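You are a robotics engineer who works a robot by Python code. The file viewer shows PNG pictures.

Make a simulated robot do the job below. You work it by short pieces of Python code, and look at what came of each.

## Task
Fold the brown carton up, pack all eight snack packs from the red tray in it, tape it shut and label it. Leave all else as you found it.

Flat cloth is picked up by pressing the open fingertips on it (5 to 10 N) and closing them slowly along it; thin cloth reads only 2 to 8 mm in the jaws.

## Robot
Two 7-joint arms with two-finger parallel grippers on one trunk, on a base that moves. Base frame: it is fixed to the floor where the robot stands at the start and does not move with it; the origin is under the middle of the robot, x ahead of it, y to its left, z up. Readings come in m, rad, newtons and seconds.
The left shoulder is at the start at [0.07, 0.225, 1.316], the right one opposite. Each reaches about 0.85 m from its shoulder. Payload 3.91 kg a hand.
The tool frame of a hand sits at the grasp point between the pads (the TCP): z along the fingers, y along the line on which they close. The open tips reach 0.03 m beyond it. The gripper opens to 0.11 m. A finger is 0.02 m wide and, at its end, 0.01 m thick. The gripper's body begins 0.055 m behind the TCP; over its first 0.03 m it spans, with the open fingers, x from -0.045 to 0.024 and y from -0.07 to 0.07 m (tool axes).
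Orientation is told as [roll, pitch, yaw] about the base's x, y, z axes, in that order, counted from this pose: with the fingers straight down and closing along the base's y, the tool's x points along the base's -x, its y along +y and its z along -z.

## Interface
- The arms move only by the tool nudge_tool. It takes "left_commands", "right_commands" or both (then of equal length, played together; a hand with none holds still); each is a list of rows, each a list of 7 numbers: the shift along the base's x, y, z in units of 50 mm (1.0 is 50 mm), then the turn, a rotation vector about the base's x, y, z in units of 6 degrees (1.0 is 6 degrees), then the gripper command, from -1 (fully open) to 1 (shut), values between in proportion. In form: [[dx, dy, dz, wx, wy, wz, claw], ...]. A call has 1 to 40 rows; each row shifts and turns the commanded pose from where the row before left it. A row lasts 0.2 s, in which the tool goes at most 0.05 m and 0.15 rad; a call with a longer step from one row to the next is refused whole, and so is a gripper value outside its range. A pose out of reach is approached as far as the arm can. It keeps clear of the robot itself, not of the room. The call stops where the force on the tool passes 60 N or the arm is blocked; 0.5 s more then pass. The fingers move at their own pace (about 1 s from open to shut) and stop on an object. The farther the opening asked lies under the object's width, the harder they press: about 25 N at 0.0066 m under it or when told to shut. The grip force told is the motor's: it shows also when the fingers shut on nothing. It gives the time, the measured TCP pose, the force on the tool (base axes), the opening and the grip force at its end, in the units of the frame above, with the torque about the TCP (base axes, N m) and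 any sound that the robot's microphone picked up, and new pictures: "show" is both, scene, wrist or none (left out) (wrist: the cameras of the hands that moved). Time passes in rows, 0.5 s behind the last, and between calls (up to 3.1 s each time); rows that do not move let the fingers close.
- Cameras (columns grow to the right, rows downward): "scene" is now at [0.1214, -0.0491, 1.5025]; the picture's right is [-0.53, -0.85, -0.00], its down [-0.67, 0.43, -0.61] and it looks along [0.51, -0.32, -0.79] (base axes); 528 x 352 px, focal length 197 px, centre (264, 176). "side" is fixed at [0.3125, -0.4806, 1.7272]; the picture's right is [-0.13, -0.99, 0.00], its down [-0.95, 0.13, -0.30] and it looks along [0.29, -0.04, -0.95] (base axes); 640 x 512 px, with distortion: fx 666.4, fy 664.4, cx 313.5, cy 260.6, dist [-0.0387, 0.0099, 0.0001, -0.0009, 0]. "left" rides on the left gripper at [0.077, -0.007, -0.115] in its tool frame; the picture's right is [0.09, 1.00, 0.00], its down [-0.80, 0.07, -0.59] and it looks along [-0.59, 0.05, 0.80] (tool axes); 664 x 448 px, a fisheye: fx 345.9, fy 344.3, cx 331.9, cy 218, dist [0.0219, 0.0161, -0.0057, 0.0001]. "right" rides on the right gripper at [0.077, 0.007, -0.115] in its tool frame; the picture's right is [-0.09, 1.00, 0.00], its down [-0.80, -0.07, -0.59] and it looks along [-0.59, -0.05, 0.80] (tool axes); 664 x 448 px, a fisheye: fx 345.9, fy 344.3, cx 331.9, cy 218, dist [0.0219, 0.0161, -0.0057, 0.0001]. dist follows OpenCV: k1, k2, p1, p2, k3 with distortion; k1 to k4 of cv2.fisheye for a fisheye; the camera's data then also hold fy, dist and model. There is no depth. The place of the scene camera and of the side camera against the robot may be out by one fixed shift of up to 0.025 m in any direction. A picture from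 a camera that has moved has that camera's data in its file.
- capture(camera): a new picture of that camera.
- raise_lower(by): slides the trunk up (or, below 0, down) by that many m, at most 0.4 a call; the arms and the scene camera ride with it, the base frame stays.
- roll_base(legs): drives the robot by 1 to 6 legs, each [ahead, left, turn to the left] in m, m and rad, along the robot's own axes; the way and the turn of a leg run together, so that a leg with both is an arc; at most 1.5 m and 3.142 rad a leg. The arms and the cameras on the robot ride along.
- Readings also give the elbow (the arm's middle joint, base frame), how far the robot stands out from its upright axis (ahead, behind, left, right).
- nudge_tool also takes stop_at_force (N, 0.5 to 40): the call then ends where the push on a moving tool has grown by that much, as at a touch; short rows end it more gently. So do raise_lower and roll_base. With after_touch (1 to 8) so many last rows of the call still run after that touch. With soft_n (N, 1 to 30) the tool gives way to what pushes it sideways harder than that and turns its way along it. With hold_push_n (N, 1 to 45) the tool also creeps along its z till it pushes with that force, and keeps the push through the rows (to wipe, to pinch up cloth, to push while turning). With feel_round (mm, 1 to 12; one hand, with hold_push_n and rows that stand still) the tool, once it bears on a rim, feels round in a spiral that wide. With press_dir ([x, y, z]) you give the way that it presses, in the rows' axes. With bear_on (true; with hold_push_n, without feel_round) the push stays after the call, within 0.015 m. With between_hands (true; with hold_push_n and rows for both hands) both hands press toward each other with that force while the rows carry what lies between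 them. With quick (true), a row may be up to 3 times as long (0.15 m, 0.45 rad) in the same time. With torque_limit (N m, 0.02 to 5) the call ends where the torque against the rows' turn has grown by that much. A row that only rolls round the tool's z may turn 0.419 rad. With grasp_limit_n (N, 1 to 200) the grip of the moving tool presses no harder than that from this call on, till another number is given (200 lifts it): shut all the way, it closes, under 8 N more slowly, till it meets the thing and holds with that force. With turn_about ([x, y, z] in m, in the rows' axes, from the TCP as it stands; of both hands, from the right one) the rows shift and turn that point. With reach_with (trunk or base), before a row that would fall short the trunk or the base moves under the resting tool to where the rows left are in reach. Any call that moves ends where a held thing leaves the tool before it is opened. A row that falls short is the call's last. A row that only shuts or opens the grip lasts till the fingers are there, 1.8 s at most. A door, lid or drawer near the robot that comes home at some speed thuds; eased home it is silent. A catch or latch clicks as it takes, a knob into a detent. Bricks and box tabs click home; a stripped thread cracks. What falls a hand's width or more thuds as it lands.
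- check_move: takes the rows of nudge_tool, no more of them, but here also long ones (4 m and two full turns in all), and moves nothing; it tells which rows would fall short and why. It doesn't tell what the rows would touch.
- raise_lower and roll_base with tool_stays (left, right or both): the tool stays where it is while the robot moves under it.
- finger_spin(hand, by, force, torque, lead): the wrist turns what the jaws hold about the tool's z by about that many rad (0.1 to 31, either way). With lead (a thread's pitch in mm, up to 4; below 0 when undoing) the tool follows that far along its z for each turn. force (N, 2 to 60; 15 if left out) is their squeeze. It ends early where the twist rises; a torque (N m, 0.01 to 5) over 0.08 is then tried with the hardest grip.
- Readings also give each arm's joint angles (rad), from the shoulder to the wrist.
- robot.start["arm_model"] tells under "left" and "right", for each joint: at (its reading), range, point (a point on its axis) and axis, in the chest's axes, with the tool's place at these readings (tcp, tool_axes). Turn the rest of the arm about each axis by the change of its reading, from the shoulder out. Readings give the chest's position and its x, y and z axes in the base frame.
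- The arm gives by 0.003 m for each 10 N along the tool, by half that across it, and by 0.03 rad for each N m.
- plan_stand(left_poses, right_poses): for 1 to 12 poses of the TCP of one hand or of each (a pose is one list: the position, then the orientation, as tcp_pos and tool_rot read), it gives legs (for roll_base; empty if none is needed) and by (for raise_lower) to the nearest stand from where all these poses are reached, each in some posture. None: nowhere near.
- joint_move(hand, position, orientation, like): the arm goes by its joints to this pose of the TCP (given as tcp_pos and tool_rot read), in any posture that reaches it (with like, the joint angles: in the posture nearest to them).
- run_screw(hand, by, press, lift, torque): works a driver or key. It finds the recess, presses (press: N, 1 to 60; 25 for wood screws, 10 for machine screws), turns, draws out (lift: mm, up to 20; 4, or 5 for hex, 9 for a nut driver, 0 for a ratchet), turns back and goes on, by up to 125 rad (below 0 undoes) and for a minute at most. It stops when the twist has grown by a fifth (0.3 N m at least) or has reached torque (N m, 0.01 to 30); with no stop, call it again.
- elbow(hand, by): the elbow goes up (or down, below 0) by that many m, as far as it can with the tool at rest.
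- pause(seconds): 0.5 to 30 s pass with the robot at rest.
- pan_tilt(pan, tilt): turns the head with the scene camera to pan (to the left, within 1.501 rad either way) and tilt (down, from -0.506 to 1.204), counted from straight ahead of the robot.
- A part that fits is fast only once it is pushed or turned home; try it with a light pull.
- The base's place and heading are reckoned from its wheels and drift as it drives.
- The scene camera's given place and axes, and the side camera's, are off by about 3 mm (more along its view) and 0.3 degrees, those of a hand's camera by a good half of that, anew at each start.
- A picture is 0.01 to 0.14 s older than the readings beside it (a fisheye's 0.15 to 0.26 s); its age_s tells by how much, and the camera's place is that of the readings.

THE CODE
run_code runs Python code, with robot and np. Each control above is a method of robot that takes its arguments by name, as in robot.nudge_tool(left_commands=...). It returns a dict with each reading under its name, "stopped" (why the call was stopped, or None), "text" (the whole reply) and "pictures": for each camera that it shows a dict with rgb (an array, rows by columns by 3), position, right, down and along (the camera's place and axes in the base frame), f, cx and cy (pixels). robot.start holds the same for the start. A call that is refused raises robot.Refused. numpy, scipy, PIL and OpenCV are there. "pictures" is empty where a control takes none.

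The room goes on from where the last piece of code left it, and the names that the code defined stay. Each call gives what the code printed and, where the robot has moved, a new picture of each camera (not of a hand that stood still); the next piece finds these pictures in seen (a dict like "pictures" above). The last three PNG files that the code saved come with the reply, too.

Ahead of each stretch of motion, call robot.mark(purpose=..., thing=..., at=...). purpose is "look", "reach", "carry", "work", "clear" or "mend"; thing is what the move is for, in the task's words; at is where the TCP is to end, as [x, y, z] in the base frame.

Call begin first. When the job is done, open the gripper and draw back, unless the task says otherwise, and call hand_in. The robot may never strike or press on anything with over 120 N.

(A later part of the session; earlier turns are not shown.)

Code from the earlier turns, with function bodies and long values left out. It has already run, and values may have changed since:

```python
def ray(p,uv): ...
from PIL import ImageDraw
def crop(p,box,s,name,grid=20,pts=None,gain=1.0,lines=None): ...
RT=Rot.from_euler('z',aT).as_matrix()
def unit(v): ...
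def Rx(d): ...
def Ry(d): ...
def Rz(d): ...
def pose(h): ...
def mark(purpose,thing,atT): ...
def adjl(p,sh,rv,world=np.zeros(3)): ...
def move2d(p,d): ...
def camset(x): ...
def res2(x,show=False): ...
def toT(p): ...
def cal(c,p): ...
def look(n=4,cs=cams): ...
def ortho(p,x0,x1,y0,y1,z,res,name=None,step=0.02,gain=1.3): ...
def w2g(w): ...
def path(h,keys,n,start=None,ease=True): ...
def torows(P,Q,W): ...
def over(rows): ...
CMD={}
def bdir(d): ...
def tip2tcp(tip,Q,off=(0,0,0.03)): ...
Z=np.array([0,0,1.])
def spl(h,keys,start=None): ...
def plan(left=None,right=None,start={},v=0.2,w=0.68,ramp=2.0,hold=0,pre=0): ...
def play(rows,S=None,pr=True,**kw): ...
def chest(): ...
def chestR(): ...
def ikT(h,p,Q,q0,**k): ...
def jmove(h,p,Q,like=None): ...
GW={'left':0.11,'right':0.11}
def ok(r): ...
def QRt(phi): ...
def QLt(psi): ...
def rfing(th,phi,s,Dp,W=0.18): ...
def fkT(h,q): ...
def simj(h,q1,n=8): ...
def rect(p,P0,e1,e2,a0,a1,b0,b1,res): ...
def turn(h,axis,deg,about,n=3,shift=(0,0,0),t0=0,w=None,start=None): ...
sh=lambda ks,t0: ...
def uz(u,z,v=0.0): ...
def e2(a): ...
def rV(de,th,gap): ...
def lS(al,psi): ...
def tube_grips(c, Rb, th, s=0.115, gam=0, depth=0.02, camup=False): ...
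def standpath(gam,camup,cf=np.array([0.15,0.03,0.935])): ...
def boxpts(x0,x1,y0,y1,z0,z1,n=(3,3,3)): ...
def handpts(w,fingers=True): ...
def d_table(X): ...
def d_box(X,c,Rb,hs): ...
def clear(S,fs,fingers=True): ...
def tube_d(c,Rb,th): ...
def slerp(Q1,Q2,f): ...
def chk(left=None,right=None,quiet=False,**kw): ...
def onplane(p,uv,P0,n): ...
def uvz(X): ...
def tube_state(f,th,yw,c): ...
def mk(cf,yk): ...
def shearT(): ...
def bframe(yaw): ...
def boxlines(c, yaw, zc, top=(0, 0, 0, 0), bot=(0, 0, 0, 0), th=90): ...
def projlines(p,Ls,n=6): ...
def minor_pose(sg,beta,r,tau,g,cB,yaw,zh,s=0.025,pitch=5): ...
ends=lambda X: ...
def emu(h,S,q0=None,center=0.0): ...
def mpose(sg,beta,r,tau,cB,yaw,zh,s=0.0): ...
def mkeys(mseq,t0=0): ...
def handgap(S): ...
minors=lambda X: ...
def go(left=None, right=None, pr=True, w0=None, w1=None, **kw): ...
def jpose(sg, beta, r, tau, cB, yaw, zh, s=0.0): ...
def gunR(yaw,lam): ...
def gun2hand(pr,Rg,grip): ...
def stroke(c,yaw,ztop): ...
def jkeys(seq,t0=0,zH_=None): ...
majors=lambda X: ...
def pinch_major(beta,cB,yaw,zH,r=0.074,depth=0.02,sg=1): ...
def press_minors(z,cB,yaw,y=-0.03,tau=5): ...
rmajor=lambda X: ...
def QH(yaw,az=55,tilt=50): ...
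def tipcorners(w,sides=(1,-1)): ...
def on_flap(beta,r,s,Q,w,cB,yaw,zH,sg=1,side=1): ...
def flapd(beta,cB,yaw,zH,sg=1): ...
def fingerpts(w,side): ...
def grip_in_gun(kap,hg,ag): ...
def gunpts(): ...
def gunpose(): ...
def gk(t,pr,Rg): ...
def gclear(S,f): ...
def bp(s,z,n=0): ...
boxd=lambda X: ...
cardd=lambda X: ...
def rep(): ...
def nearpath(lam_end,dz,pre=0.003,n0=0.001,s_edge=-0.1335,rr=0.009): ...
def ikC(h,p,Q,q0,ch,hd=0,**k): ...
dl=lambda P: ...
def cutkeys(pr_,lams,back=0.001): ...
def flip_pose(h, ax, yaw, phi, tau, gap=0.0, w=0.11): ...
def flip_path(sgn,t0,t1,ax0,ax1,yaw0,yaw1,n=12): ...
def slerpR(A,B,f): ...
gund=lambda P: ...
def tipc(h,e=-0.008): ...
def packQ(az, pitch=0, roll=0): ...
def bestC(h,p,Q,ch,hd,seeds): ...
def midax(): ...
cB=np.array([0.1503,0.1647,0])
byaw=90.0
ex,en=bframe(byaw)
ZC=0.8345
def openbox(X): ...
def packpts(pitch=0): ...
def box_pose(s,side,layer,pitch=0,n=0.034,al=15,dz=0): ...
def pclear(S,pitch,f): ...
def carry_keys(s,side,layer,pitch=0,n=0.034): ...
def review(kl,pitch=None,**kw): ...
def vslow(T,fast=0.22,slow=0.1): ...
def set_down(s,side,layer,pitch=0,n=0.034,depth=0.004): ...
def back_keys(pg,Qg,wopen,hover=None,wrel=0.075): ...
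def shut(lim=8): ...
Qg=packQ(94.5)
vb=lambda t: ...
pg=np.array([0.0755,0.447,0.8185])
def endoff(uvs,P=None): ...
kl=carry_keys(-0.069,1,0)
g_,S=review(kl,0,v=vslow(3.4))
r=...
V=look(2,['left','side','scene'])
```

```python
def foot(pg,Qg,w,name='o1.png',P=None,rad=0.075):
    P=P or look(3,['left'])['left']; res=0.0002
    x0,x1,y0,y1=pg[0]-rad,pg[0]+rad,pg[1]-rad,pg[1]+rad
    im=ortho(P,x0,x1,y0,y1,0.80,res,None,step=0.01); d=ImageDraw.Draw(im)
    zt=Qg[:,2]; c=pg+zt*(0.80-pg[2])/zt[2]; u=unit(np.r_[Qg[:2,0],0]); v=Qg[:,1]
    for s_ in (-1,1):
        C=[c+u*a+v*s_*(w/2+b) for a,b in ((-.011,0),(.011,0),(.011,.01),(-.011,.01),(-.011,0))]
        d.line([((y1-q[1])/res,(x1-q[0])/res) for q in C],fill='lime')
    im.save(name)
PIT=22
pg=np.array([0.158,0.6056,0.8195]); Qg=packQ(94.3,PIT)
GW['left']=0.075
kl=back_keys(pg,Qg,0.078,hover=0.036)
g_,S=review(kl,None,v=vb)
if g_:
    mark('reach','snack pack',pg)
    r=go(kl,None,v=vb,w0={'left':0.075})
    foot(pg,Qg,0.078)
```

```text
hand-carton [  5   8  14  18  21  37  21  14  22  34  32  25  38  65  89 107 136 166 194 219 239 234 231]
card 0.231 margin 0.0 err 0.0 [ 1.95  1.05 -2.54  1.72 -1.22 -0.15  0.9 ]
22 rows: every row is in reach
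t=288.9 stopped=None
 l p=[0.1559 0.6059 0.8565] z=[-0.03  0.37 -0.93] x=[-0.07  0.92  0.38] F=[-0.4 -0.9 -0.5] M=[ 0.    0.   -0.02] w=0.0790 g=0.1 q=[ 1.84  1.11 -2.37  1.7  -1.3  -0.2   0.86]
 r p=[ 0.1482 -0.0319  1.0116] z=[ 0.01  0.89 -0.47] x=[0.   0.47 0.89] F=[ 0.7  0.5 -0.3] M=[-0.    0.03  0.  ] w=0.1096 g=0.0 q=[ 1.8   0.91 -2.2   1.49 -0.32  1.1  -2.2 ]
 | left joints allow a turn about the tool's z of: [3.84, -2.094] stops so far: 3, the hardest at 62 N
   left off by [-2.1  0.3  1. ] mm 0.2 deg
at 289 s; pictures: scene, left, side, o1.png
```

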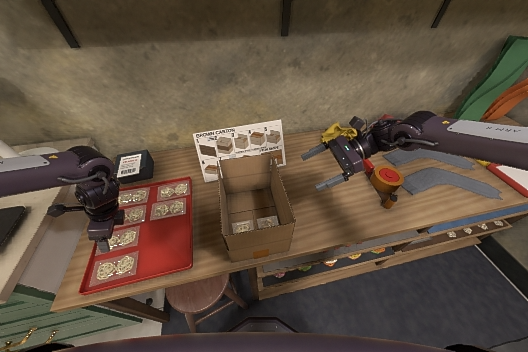

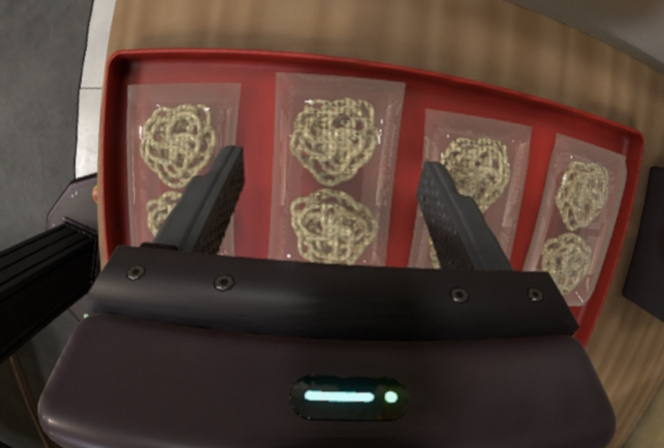

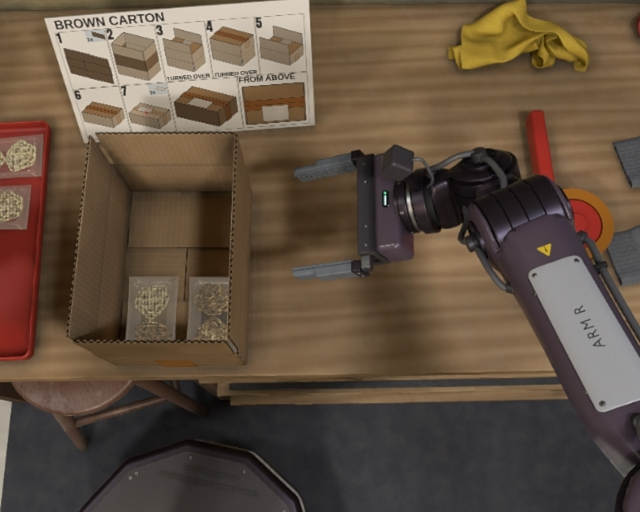

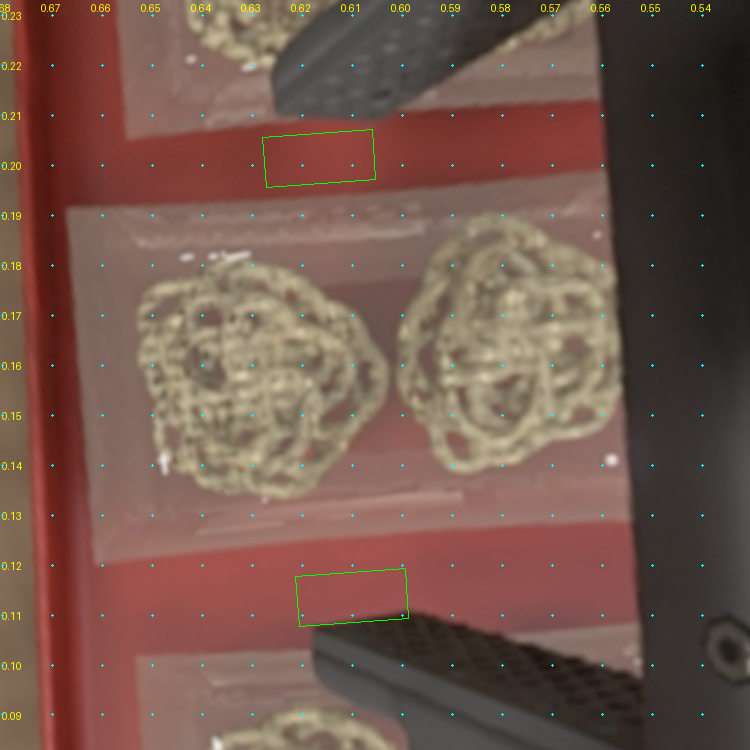

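```python
def descend(pg,Qg,w):
    r=go([(0.35,pg+Z*0.026,Qg,w),(1,pg,Qg,w)],None,v=0.025,ramp=1,stop_at_force=4,pr=False)
    print('descend stopped',bool(r['stopped']),((pose('left')[0]-pg)*1000).round(1),(np.array(r['left_force'])@RT).round(1)); return r
pg=np.array([0.158,0.6045,0.8195])
r=descend(pg,Qg,0.078)
if not r['stopped'] or pose('left')[0][2]<0.823: r=shut()
```

```text
descend stopped False [ 2.6 -1.4 -2. ] [-0.5  1.4  0.2]
grip w=0.0690 g=6.7 [0.1611 0.6026 0.8175]
at 293 s; pictures: scene, left, side
```

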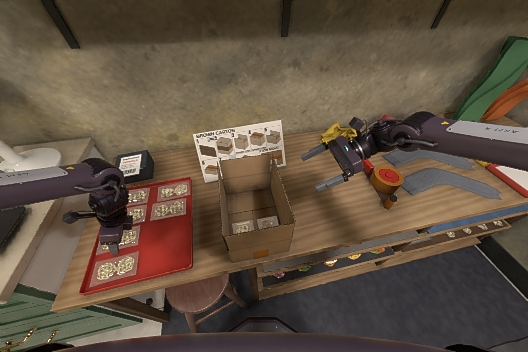

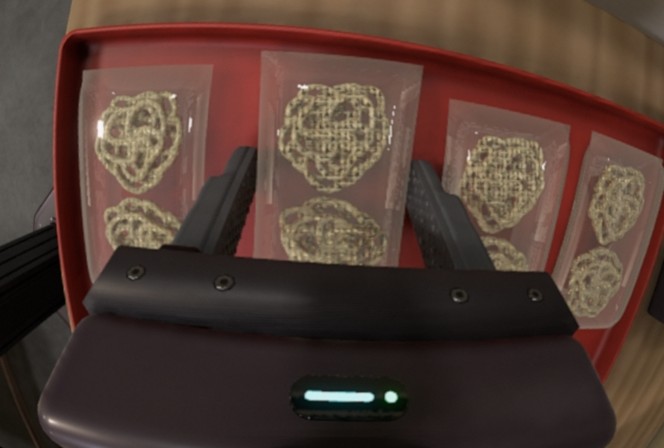

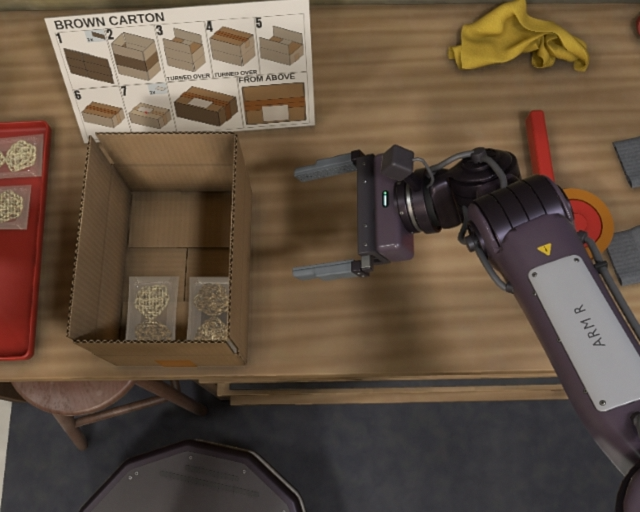

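```python
cB=cB+np.array([0,-0.002,0])
def carry_keys(s,side,layer,pitch=0,n=0.034):
    p,Q=pose('left'); pe,Qe=box_pose(s,side,layer,pitch,n)
    Qt=Ry(-14+0.5*pitch)@Rz(byaw-90)@Rx(-4)@packQ(0,pitch)           # over the flap
    sin_=s*0.5
    y1=max(0.36,p[1]-0.15)
    return [(0.45,p+Z*0.05,Q,None),
        (1.35,np.array([0.6*p[0]+0.4*(cB[0]+sin_),y1+0.02,0.99]),slerpR(Q,Qt,0.55),None),
        (2.1,bp(sin_,1.048,0.09),Qt,None),
        (2.75,bp(sin_,1.005,side*0.006+0.002),Ry(-5+0.2*pitch)@slerpR(Rz(byaw-90)@packQ(0,pitch),Qe,0.45),None),
        (3.5,bp(0.9*s,pe[2]+0.062,side*(n-0.007)),Qe,None),
        (4.0,pe+Z*0.012,Qe,None)]
def half(h='left'):
    p,Q=pose(h); return {h:((p+CMD[h][0])/2,slerpR(Q,CMD[h][1],0.5))}
def set_down(s,side,layer,pitch=0,n=0.034,depth=0.005):
    pe,Qe=box_pose(s,side,layer,pitch,n)
    r=go([(0.4,pe+Z*0.006,Qe,None),(1,pe-Z*depth,Qe,None)],None,start=half(),v=0.025,ramp=1,stop_at_force=2.5,pr=False)
    p,Q=pose('left'); print('set: stopped',bool(r['stopped']),'s,n,dz',((p-pe)*1000).round(1),'F',(np.array(r['left_force'])@RT).round(1),'w',round(r['left_grip_width'],4),'heard' in r['text'] and r['text'].split('heard')[1][:30]); return r
def descend(pg,Qg,w):
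    r=go([(0.35,pg+Z*0.026,Qg,w),(1,pg,Qg,w)],None,start=half(),v=0.025,ramp=1,stop_at_force=4,pr=False)
    print('descend stopped',bool(r['stopped']),((pose('left')[0]-pg)*1000).round(1),(np.array(r['left_force'])@RT).round(1)); return r
def deliver(s,side,layer,pitch,n=0.034):
    kl=carry_keys(s,side,layer,pitch,n)
    g_,S=review(kl,pitch,v=vslow(3.4))
    if not g_: print('NOT RUN'); return None
    mark('carry','snack pack into the carton',box_pose(s,side,layer,pitch,n)[0])
    r=go(kl,None,v=vslow(3.4),pr=False); print('carry',r['stopped'],((pose('left')[0]-CMD['left'][0])*1000).round(1),(np.array(r['left_force'])@RT).round(1),r['left_grip_width'])
    if not r['stopped']: r=set_down(s,side,layer,pitch,n)
    return r
r=deliver(0.061,-1,0,PIT)
```

```text
hand-carton [223 227 237 232 226 216 203 186 166 145 125 109  77  47  38  49  30  38  32  21   9   6   3   1   0]
pack-carton [284 284 282 266 246 227 208 188 168 144 118  92  65  41  32  35  27  42  38  29  19  15  13  10   9]
card 0.141 margin 0.0 err 0.0 [ 1.61  0.26 -2.13  1.55 -0.74 -0.32 -0.06]
24 rows: every row is in reach
NOT RUN
at 293 s; pictures: scene, side
```

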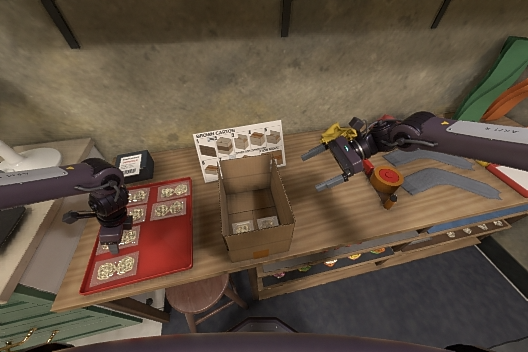

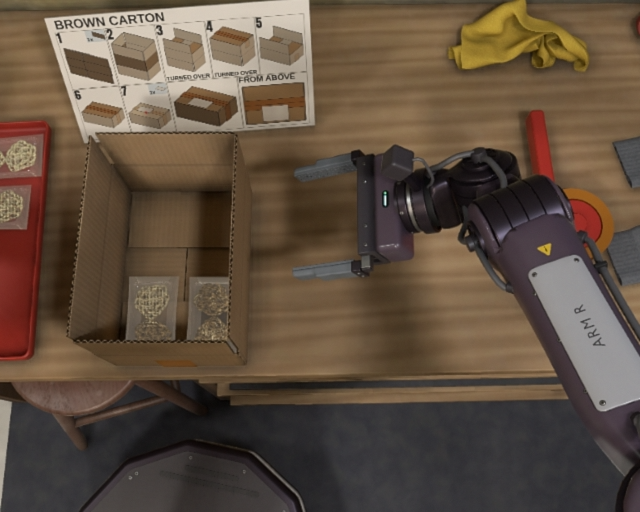

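```python
def box_pose(s,side,layer,pitch=0,n=0.034,dz=0):
    al=15+(3.5 if pitch else 0); a=np.radians(al)
    Q=Rz(byaw-90)@Rx(side*al)@packQ(0,pitch)
    return bp(s,0.786+(0.0316 if pitch else 0.0315)*np.cos(a)+0.0445*np.sin(a)+0.033*layer+dz,side*n),Q
r=deliver(0.061,-1,0,PIT,0.033)
V=look(2,['scene'])
ortho(V['scene'],0.0,0.42,0.34,0.72,0.80,0.0004,'o2.png');
```

```text
hand-carton [223 227 237 232 226 216 203 187 167 146 126 109  78  48  38  50  30  38  31  21  13  11   8   6   4]
pack-carton [284 284 282 266 247 227 208 189 168 145 119  92  66  42  32  35  27  42  38  29  19  15  12  10   9]
card 0.141 margin 0.01 err 0.0 [ 1.6   0.31 -2.12  1.58 -0.67 -0.33 -0.09]
24 rows: every row is in reach
carry None [-3.1  4.9 -0.6] [ 0.6  0.9 -0.2] 0.069
set: stopped True s,n,dz [-0.7 -1.  -0.6] F [ 0.2 -0.8  1.1] w 0.069 False
at 299 s; pictures: scene, left, side, o2.png
```

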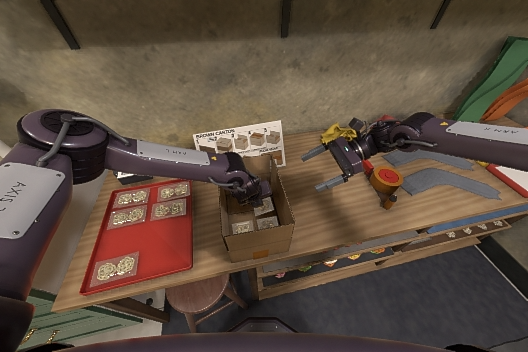

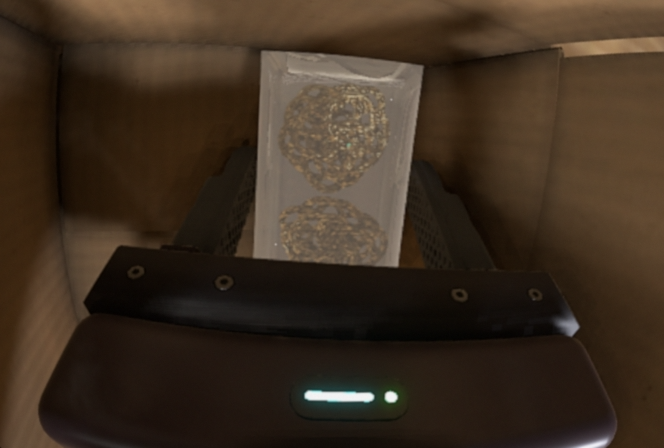

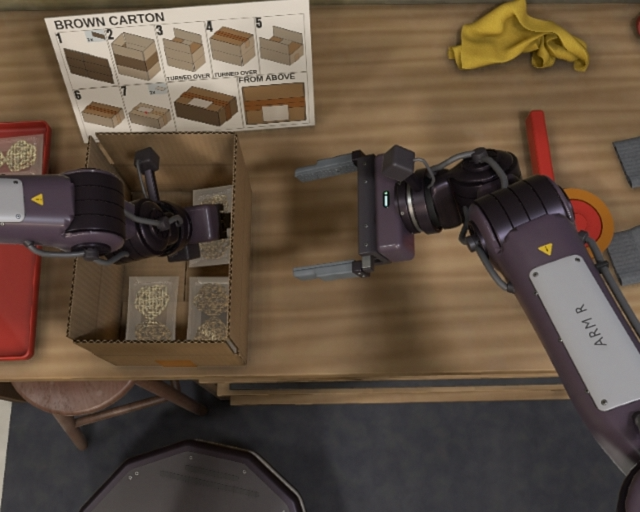

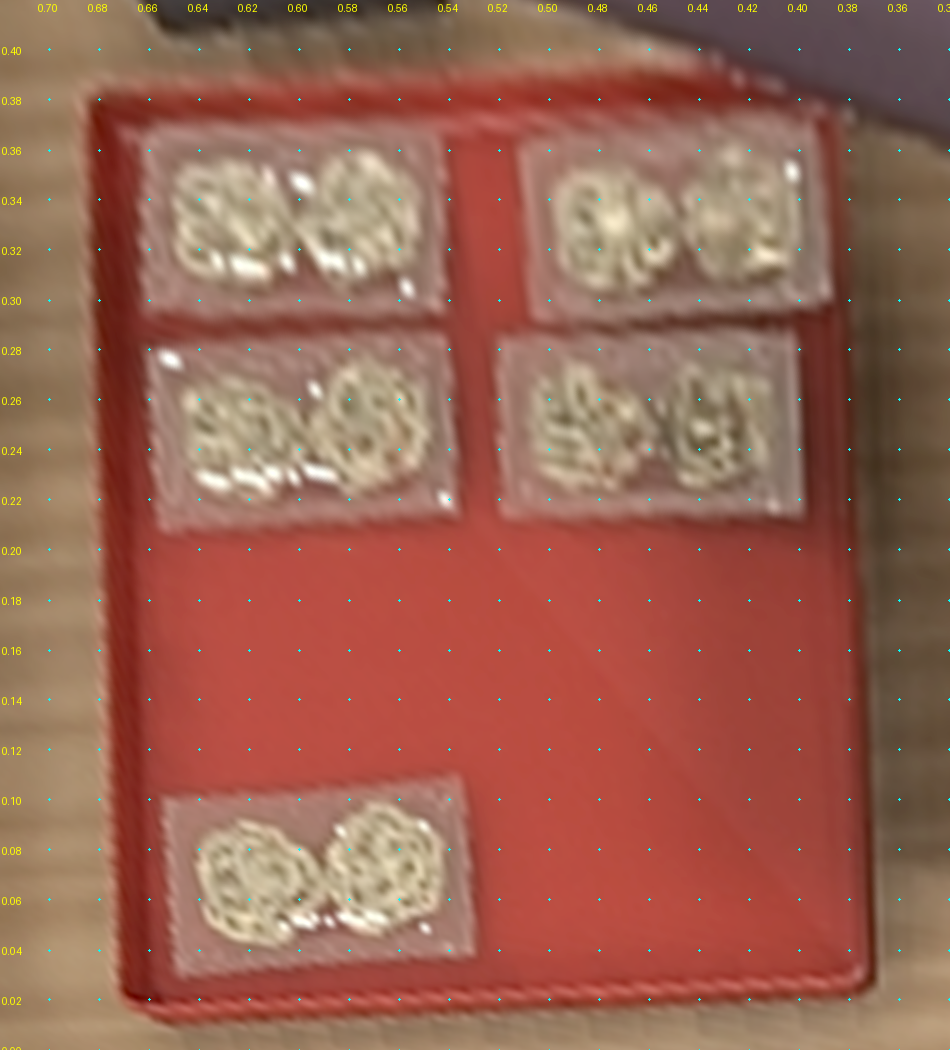

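```python
def back_keys(pg,Qg,wopen,hover=0.036,wrel=0.075,pitch0=0):
    p,Q=pose('left'); s=(p-bp(0,0))@ex; sin_=s*0.6
    Qv=Rz(byaw-90)@packQ(0,pitch0)
    Qt=Ry(-14+0.5*pitch0)@slerpR(Qv,Qg,0.3)
    up=unit(np.r_[-0.1*Q[0,2],-Q[1,2],-Q[2,2]])
    return [(0.5,p+up*0.045,Q,wrel),
        (1.3,bp(sin_,0.98,0.0),Ry(-5+0.2*pitch0)@slerpR(Q,Qv,0.7),wrel),
        (2.0,bp(sin_,1.04,0.08),Qt,wrel),
        (2.75,np.array([0.45*(cB[0]+sin_)+0.55*pg[0],0.36+0.4*(pg[1]-0.45),0.995]),Ry(-8)@slerpR(Qv,Qg,0.8),wopen),
        (3.6,pg+Z*0.065,Qg,wopen),(4.0,pg+Z*hover,Qg,wopen)]
def fetch(pg,Qg,w=0.078,pitch0=0,hover=0.036):
    GW['left']=0.075
    kl=back_keys(pg,Qg,w,hover,pitch0=pitch0)
    g_,S=review(kl,None,v=vb)
    if not g_: print('NOT RUN'); return None
    mark('reach','snack pack',pg)
    r=go(kl,None,v=vb,w0={'left':0.075},pr=False); print('fetch',r['stopped'],((pose('left')[0]-CMD['left'][0])*1000).round(1),'heard' in r['text'] and r['text'].split('heard')[1][:30]); return r
pg=np.array([0.0703,0.5915,0.8195]); Qg=packQ(94.3,PIT)
r=fetch(pg,Qg,pitch0=PIT)
if r and not r['stopped']:
    foot(pg,Qg,0.078)
    r=descend(pg,Qg,0.078)
    if not r['stopped'] or pose('left')[0][2]<0.823: r=shut()
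```

```text
hand-carton [  1   6  10   8  21  35  23  18  29  40  33  29  43  71  85 106 135 163 190 215 231 223 220]
card 0.14 margin 0.0 err 0.0 [ 2.    1.26 -2.56  2.03 -1.32 -0.34  1.04]
22 rows: every row is in reach
fetch None [-0.4  1.   1.8] False
descend stopped False [-1.5 -1.1 -0.3] [-1.  -0.4 -0.7]
grip w=0.0691 g=7.1 [0.0701 0.5916 0.8196]
at 309 s; pictures: scene, left, side, o1.png
```

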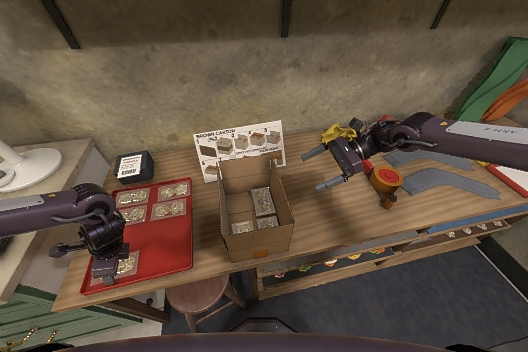

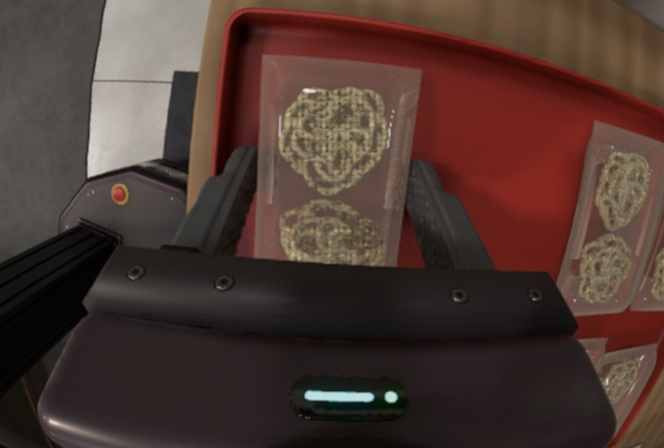

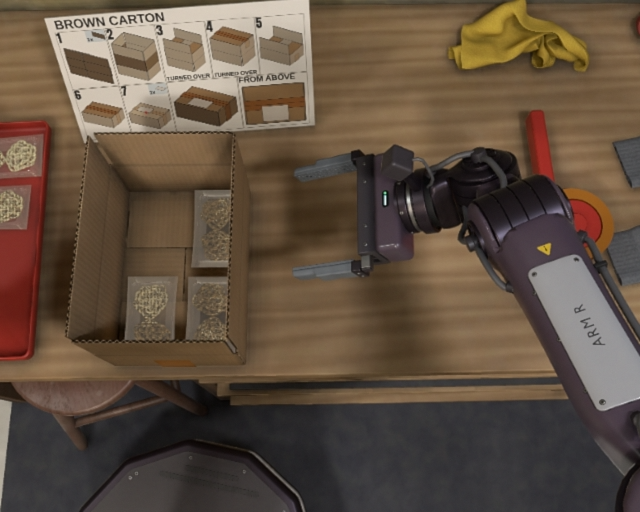

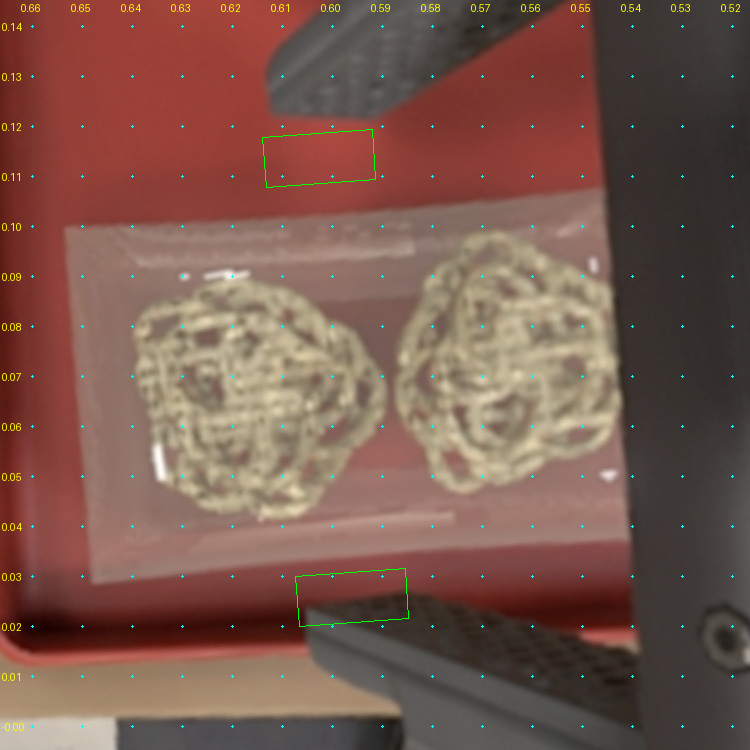

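```python
cB=np.array([0.1503,0.1642,0])
r=deliver(0.062,1,0,PIT,0.033)
V=look(2,['side'])
crop(V['side'],(40,110,280,380),3,'side.png',lines=projlines(V['side'],boxlines(cB-[0,0.003,0],byaw,ZC,(0,0,0,0),None)))
```

```text
hand-carton [212 216 227 221 214 202 189 171 150 129 112  90  57  37  45  37  29  33  25  14  11   8   6   4]
pack-carton [271 271 269 252 231 211 192 171 150 126  99  73  48  31  36  32  32  39  30  19  14  12   9   9]
card 0.14 margin 0.0 err 0.0 [ 1.73 -0.12 -2.39  1.35 -1.13 -0.02  0.06]
23 rows: every row is in reach
carry None [0.7 0.8 2.1] [-0.9  0.1 -1. ] 0.0691
set: stopped True s,n,dz [ 1.3 -1.2  1.3] F [1.6 0.3 0.6] w 0.069 False
at 315 s; pictures: scene, left, side, side.png
```

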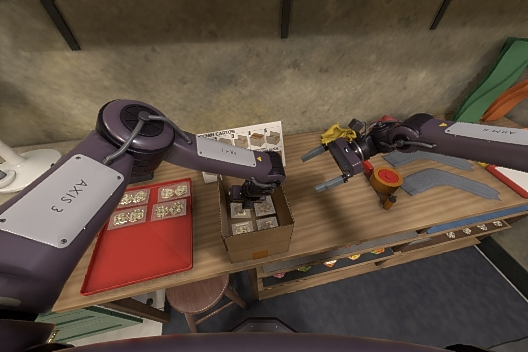

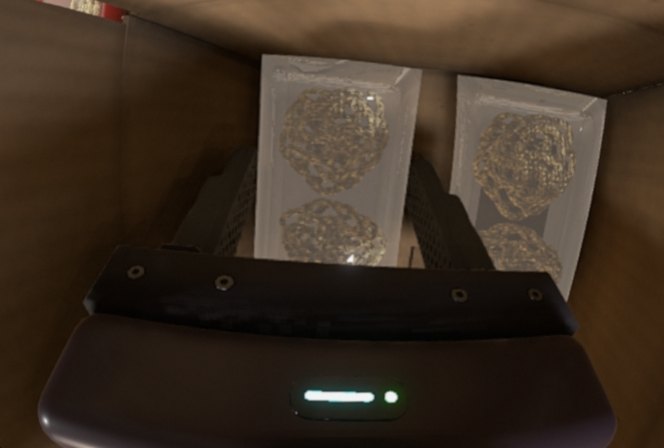

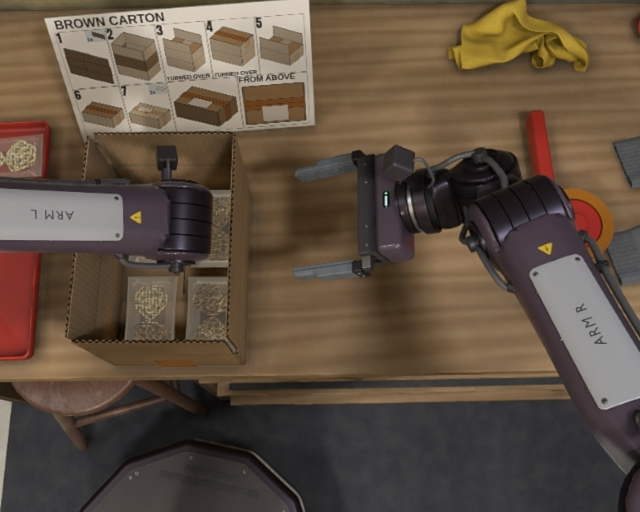

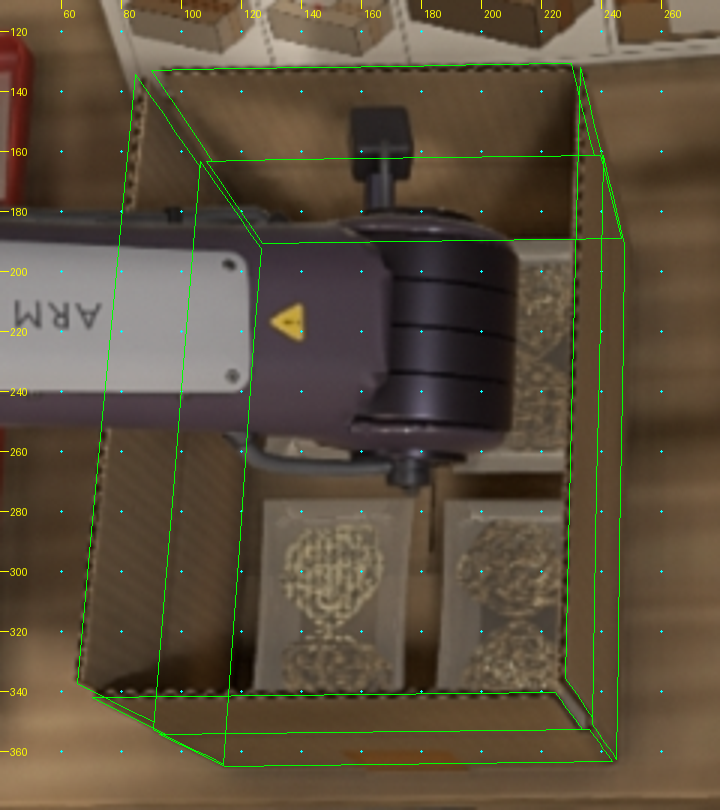

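```python
pg=np.array([0.2465,0.458,0.8185]); Qg=packQ(92.5,0)
r=fetch(pg,Qg,pitch0=PIT)
foot(pg,Qg,0.078)
```

```text
hand-carton [  4   8   7   5  15  35  27  18  25  33  41  33  29  33  49  74  94 110 135 152 152 152]
card 0.136 margin 0.05 err 0.0 [ 1.62  0.89 -2.05  1.44 -1.14  0.09  0.81]
21 rows: every row is in reach
fetch None [-1.   0.1 -2. ] False
at 321 s; pictures: scene, left, side, o1.png
```

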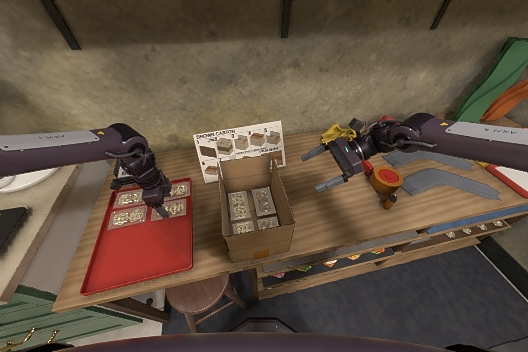

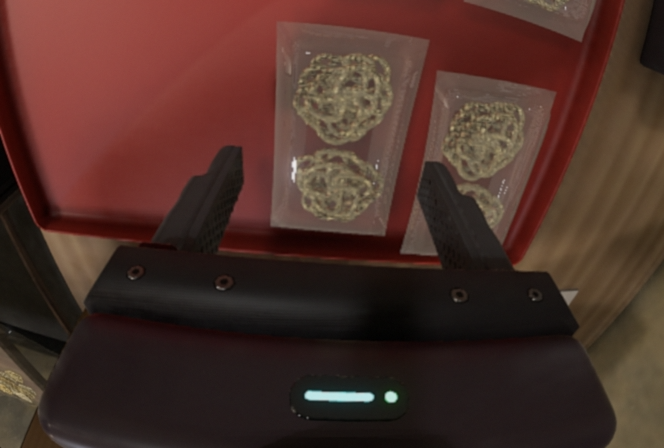

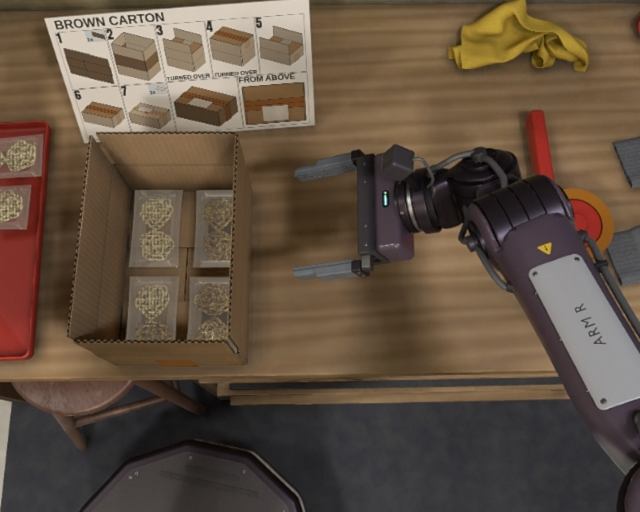

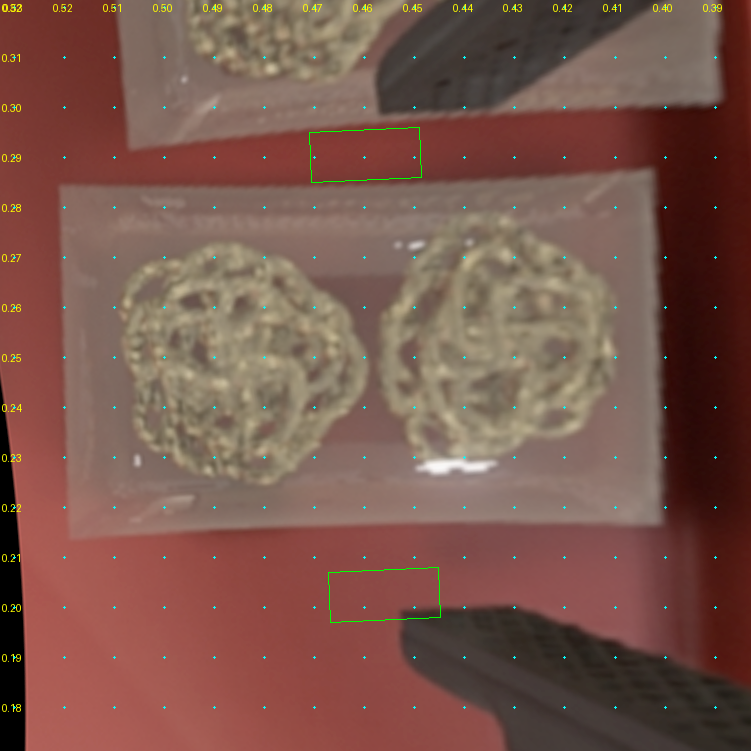

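```python
cB=np.array([0.1503,0.1625,0])
pg=np.array([0.2467,0.459,0.8185])
r=descend(pg,Qg,0.078)
if not r['stopped'] or pose('left')[0][2]<0.823:
    r=shut()
    if 0.067<r['left_grip_width']<0.072:
        r=deliver(-0.064,-1,1,0,0.034)
V=look(2,['scene'])
ortho(V['scene'],0.15,0.42,0.34,0.72,0.80,0.0004,'o2.png');
```

```text
descend stopped False [-0.   1.3 -0.8] [ 0.4  0.2 -1. ]
grip w=0.0687 g=6.5 [0.2457 0.4591 0.818 ]
hand-carton [156 156 154 142 129 119 109  98  90  73  54  38  30  35  51  30  37  30  18  13   7   4   3]
pack-carton [141 141 140 127 114 101  89  77  64  51  37  24  15  20  24  17  44  36  20  13  10   7   7]
card 0.138 margin 0.22 err 0.0 [ 1.7   0.31 -2.09  1.8  -0.82 -0.01  0.1 ]
22 rows: every row is in reach
carry None [1.6 1.  0.9] [ 0.6  1.2 -0.4] 0.0687
set: stopped False s,n,dz [-0.8 -0.3 -4.4] F [-0.2  0.1 -0.2] w 0.0687 False
at 331 s; pictures: scene, left, side, o2.png
```

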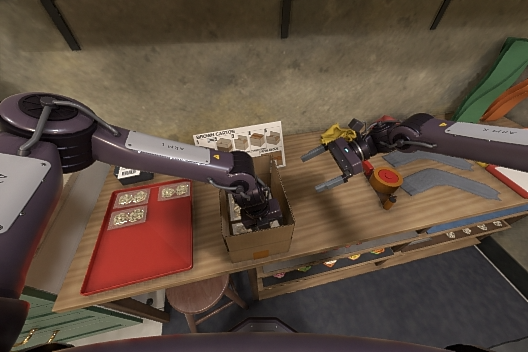

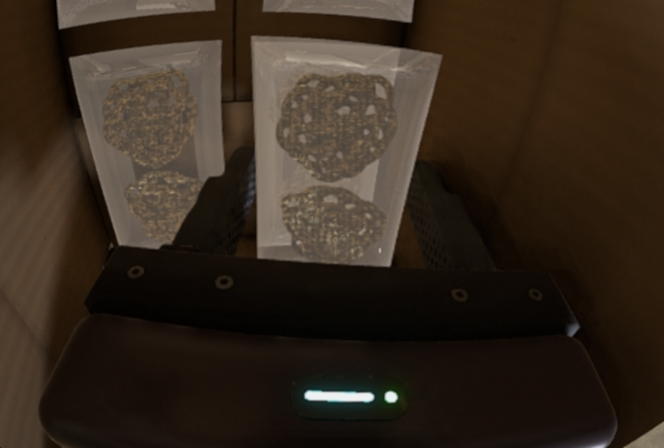

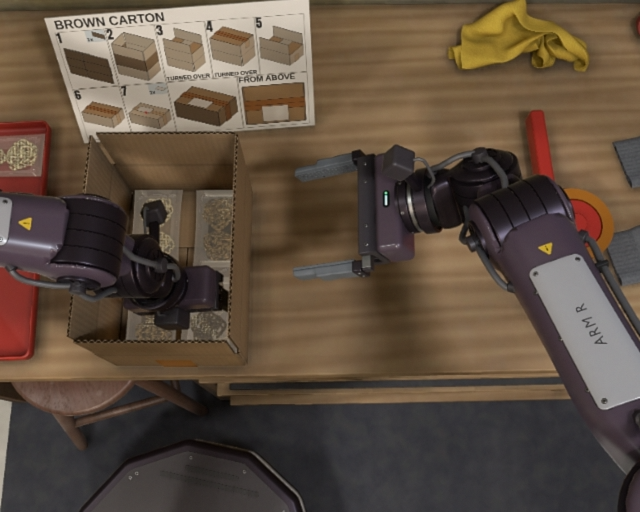

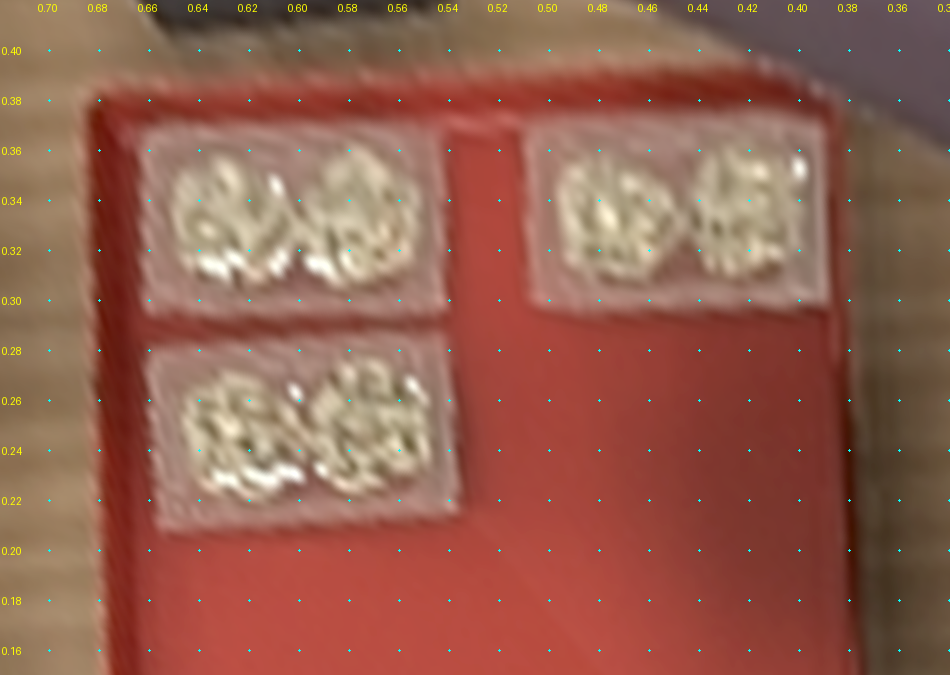

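```python
_bp=box_pose
def box_pose(s,side,layer,pitch=0,n=0.034,dz=0): return _bp(s,side,layer,pitch,n,dz-0.006*layer)
pg=np.array([0.3358,0.449,0.8185]); Qg=packQ(91,0)
r=fetch(pg,Qg,pitch0=0)
if r and not r['stopped']:
    foot(pg,Qg,0.078)
    r=descend(pg,Qg,0.078)
    if not r['stopped'] or pose('left')[0][2]<0.823:
        r=shut()
V=look(2,['side'])
crop(V['side'],(40,110,280,380),3,'side.png',lines=projlines(V['side'],boxlines(cB-[0,0.003,0],byaw,ZC,(0,0,0,0),None)))
```

```text
hand-carton [  3   5  11  20  28  34  16  19  28  36  38  29  27  38  59  88  98 114 133 149 149 149]
card 0.096 margin 0.13 err 0.0 [ 1.6   0.56 -2.19  0.91 -1.08  0.38  0.66]
21 rows: every row is in reach
fetch None [ 2.4  1.5 -0.5] False
descend stopped False [-0.1 -0.4 -0.1] [ 0.1  0.4 -0.5]
grip w=0.0691 g=5.9 [0.3355 0.4484 0.8183]
at 341 s; pictures: scene, left, side, o1.png, side.png
```

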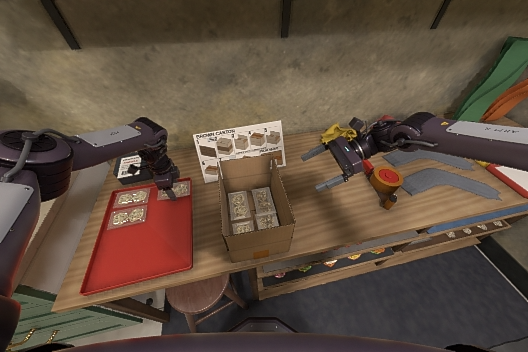

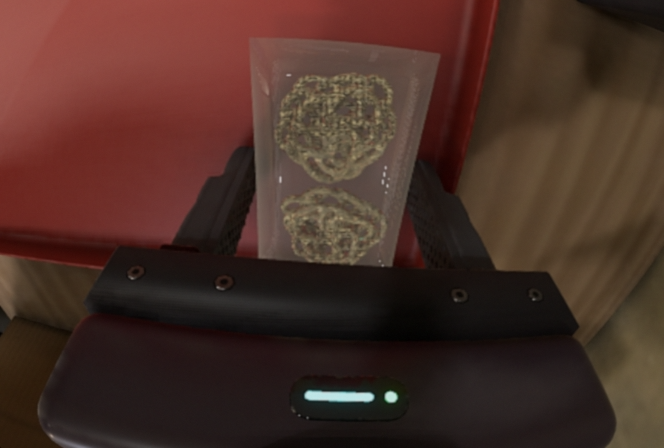

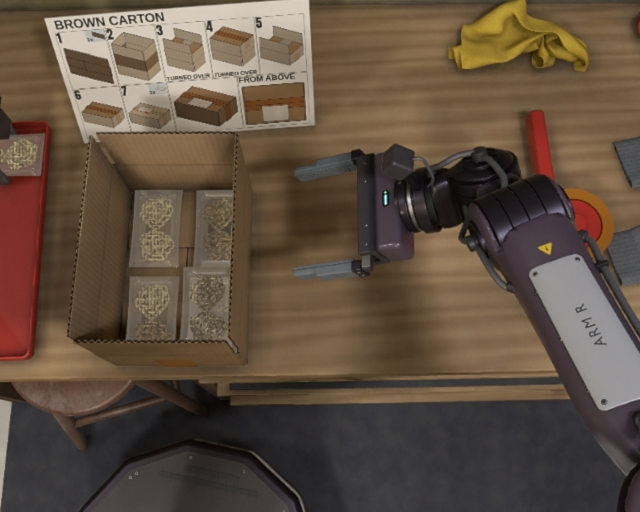

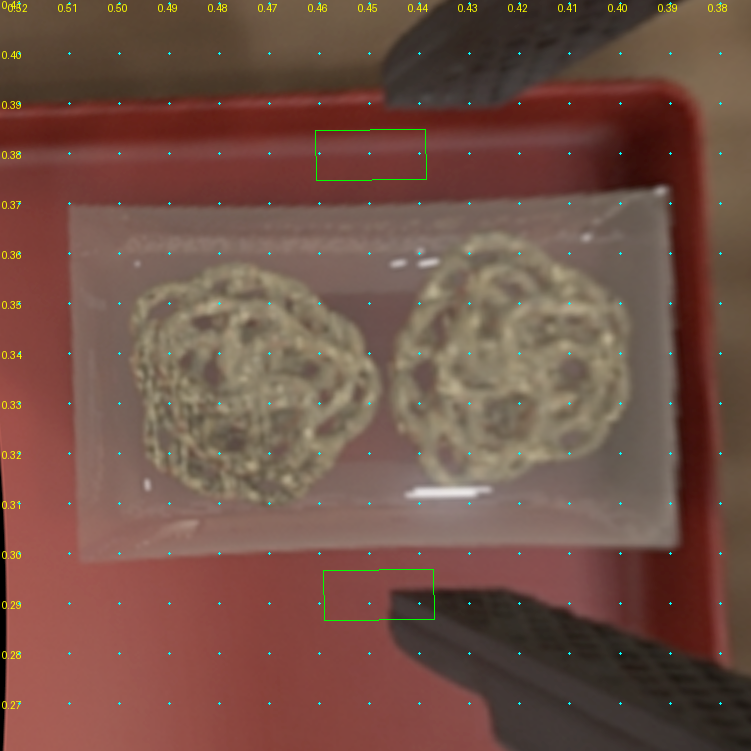

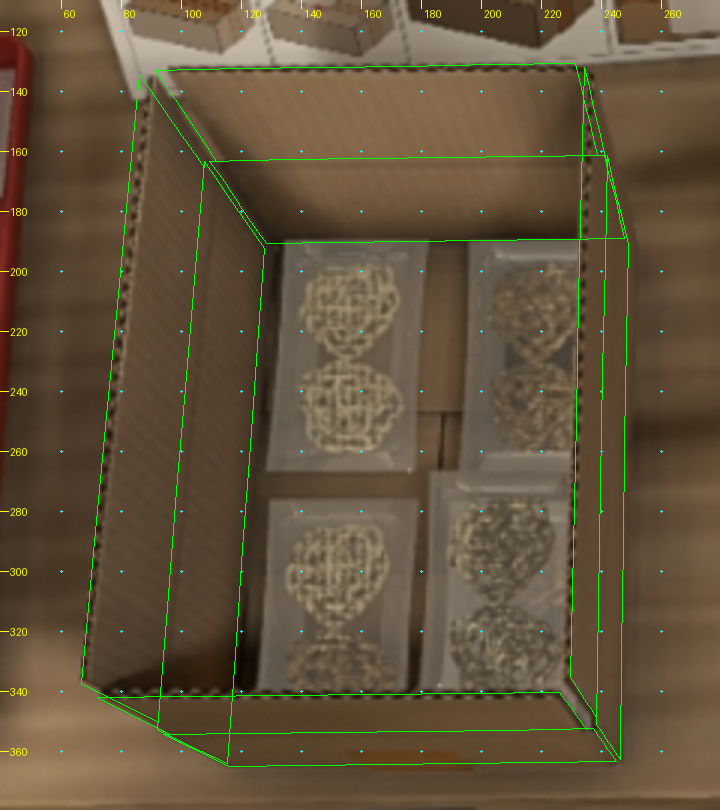

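```python
r=deliver(-0.066,1,1,0,0.035)
V=look(2,['left'])
crop(V['left'],(132,0,664,300),2,'left.png',grid=0,gain=1.4)
```

```text
hand-carton [148 148 146 139 126 113 106  97  88  73  53  37  30  36  49  30  33  29  17  11   6   3   2]
pack-carton [133 133 132 127 115  98  84  74  63  51  37  24  15  22  25  18  39  32  18  11   8   5   4]
card 0.086 margin 0.15 err 0.0 [ 1.77  0.04 -2.17  1.65 -1.23  0.21  0.19]
22 rows: every row is in reach
carry None [-0.   1.6 -1.1] [0.3 0.2 0.5] 0.0691
set: stopped True s,n,dz [ 1.3 -0.4 -4.3] F [ 0.3 -0.2  1.8] w 0.0691 False
at 348 s; pictures: scene, left, side, left.png
```

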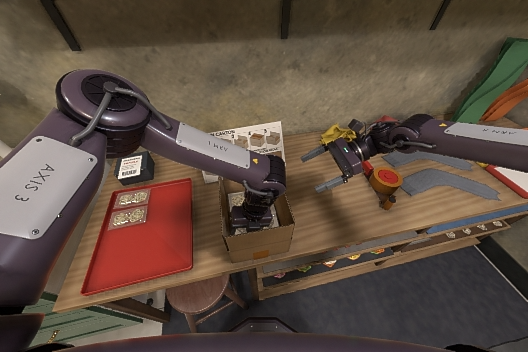

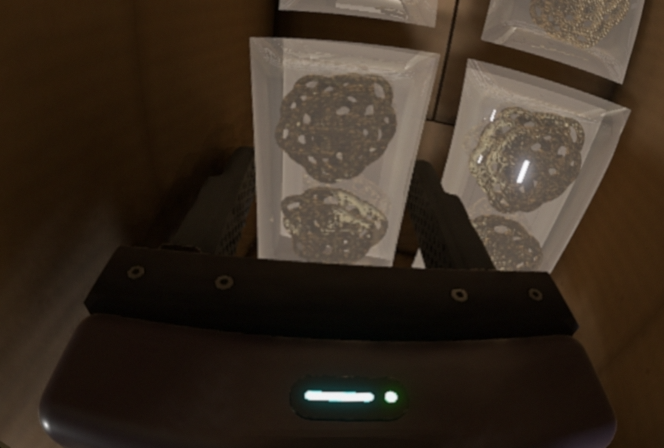

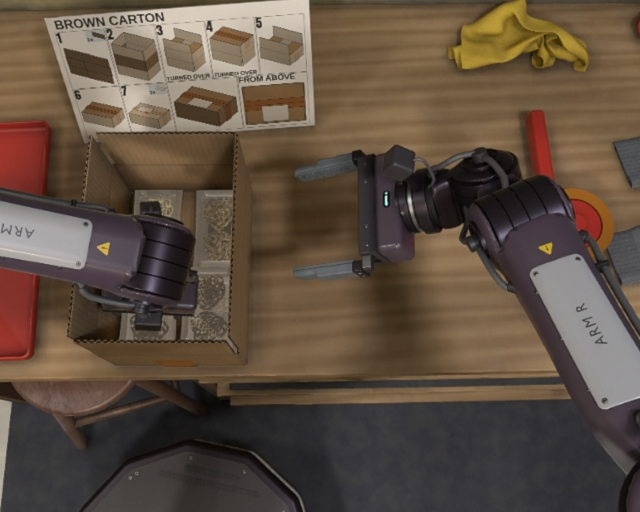

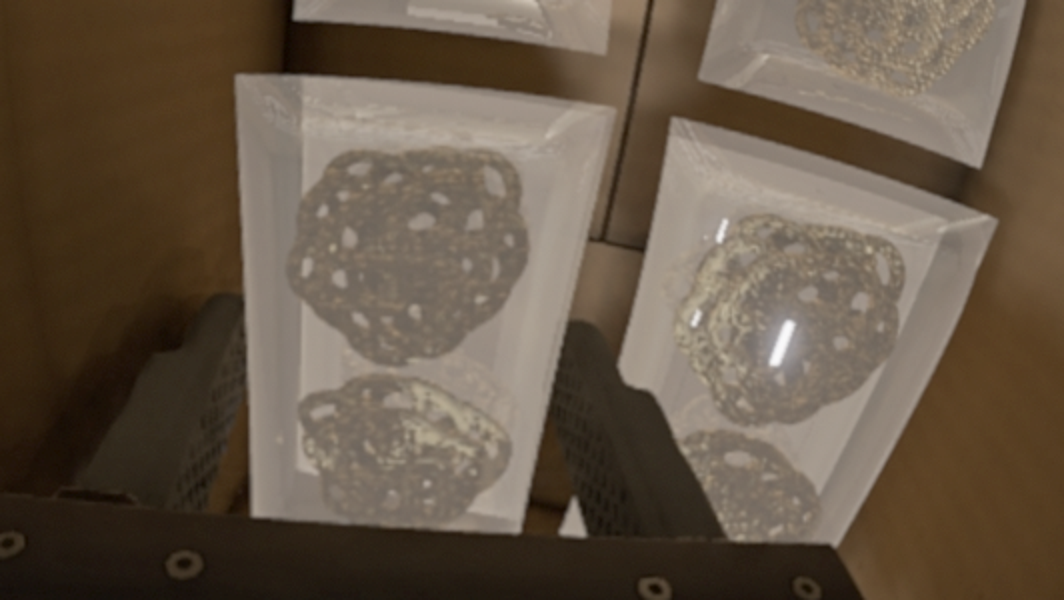

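```python
def box_pose(s,side,layer,pitch=0,n=0.034,dz=0): return _bp(s,side,layer,pitch,n,dz-0.009*layer)
pg=np.array([0.2455,0.5985,0.8195]); Qg=packQ(92,PIT)
r=fetch(pg,Qg,pitch0=0)
if r and not r['stopped']:
    foot(pg,Qg,0.078)
    r=descend(pg,Qg,0.078)
    if not r['stopped'] or pose('left')[0][2]<0.823:
        r=shut()
V=look(2,['side'])
crop(V['side'],(40,110,280,380),3,'side.png',lines=projlines(V['side'],boxlines(cB-[0,0.003,0],byaw,ZC,(0,0,0,0),None)))
```

```text
hand-carton [  2   5  11  20  31  36  22  21  29  39  33  29  45  75  94 116 145 173 200 223 237 229 226]
card 0.212 margin 0.02 err 0.0 [ 1.78  0.84 -2.43  1.35 -1.17  0.    0.75]
22 rows: every row is in reach
fetch None [-1.1 -1.2  1.4] False
descend stopped False [-0.9 -0.3 -0.9] [ 0.3 -0.8  0. ]
grip w=0.0697 g=6.3 [0.245  0.5981 0.8188]
at 358 s; pictures: scene, left, side, o1.png, side.png
```

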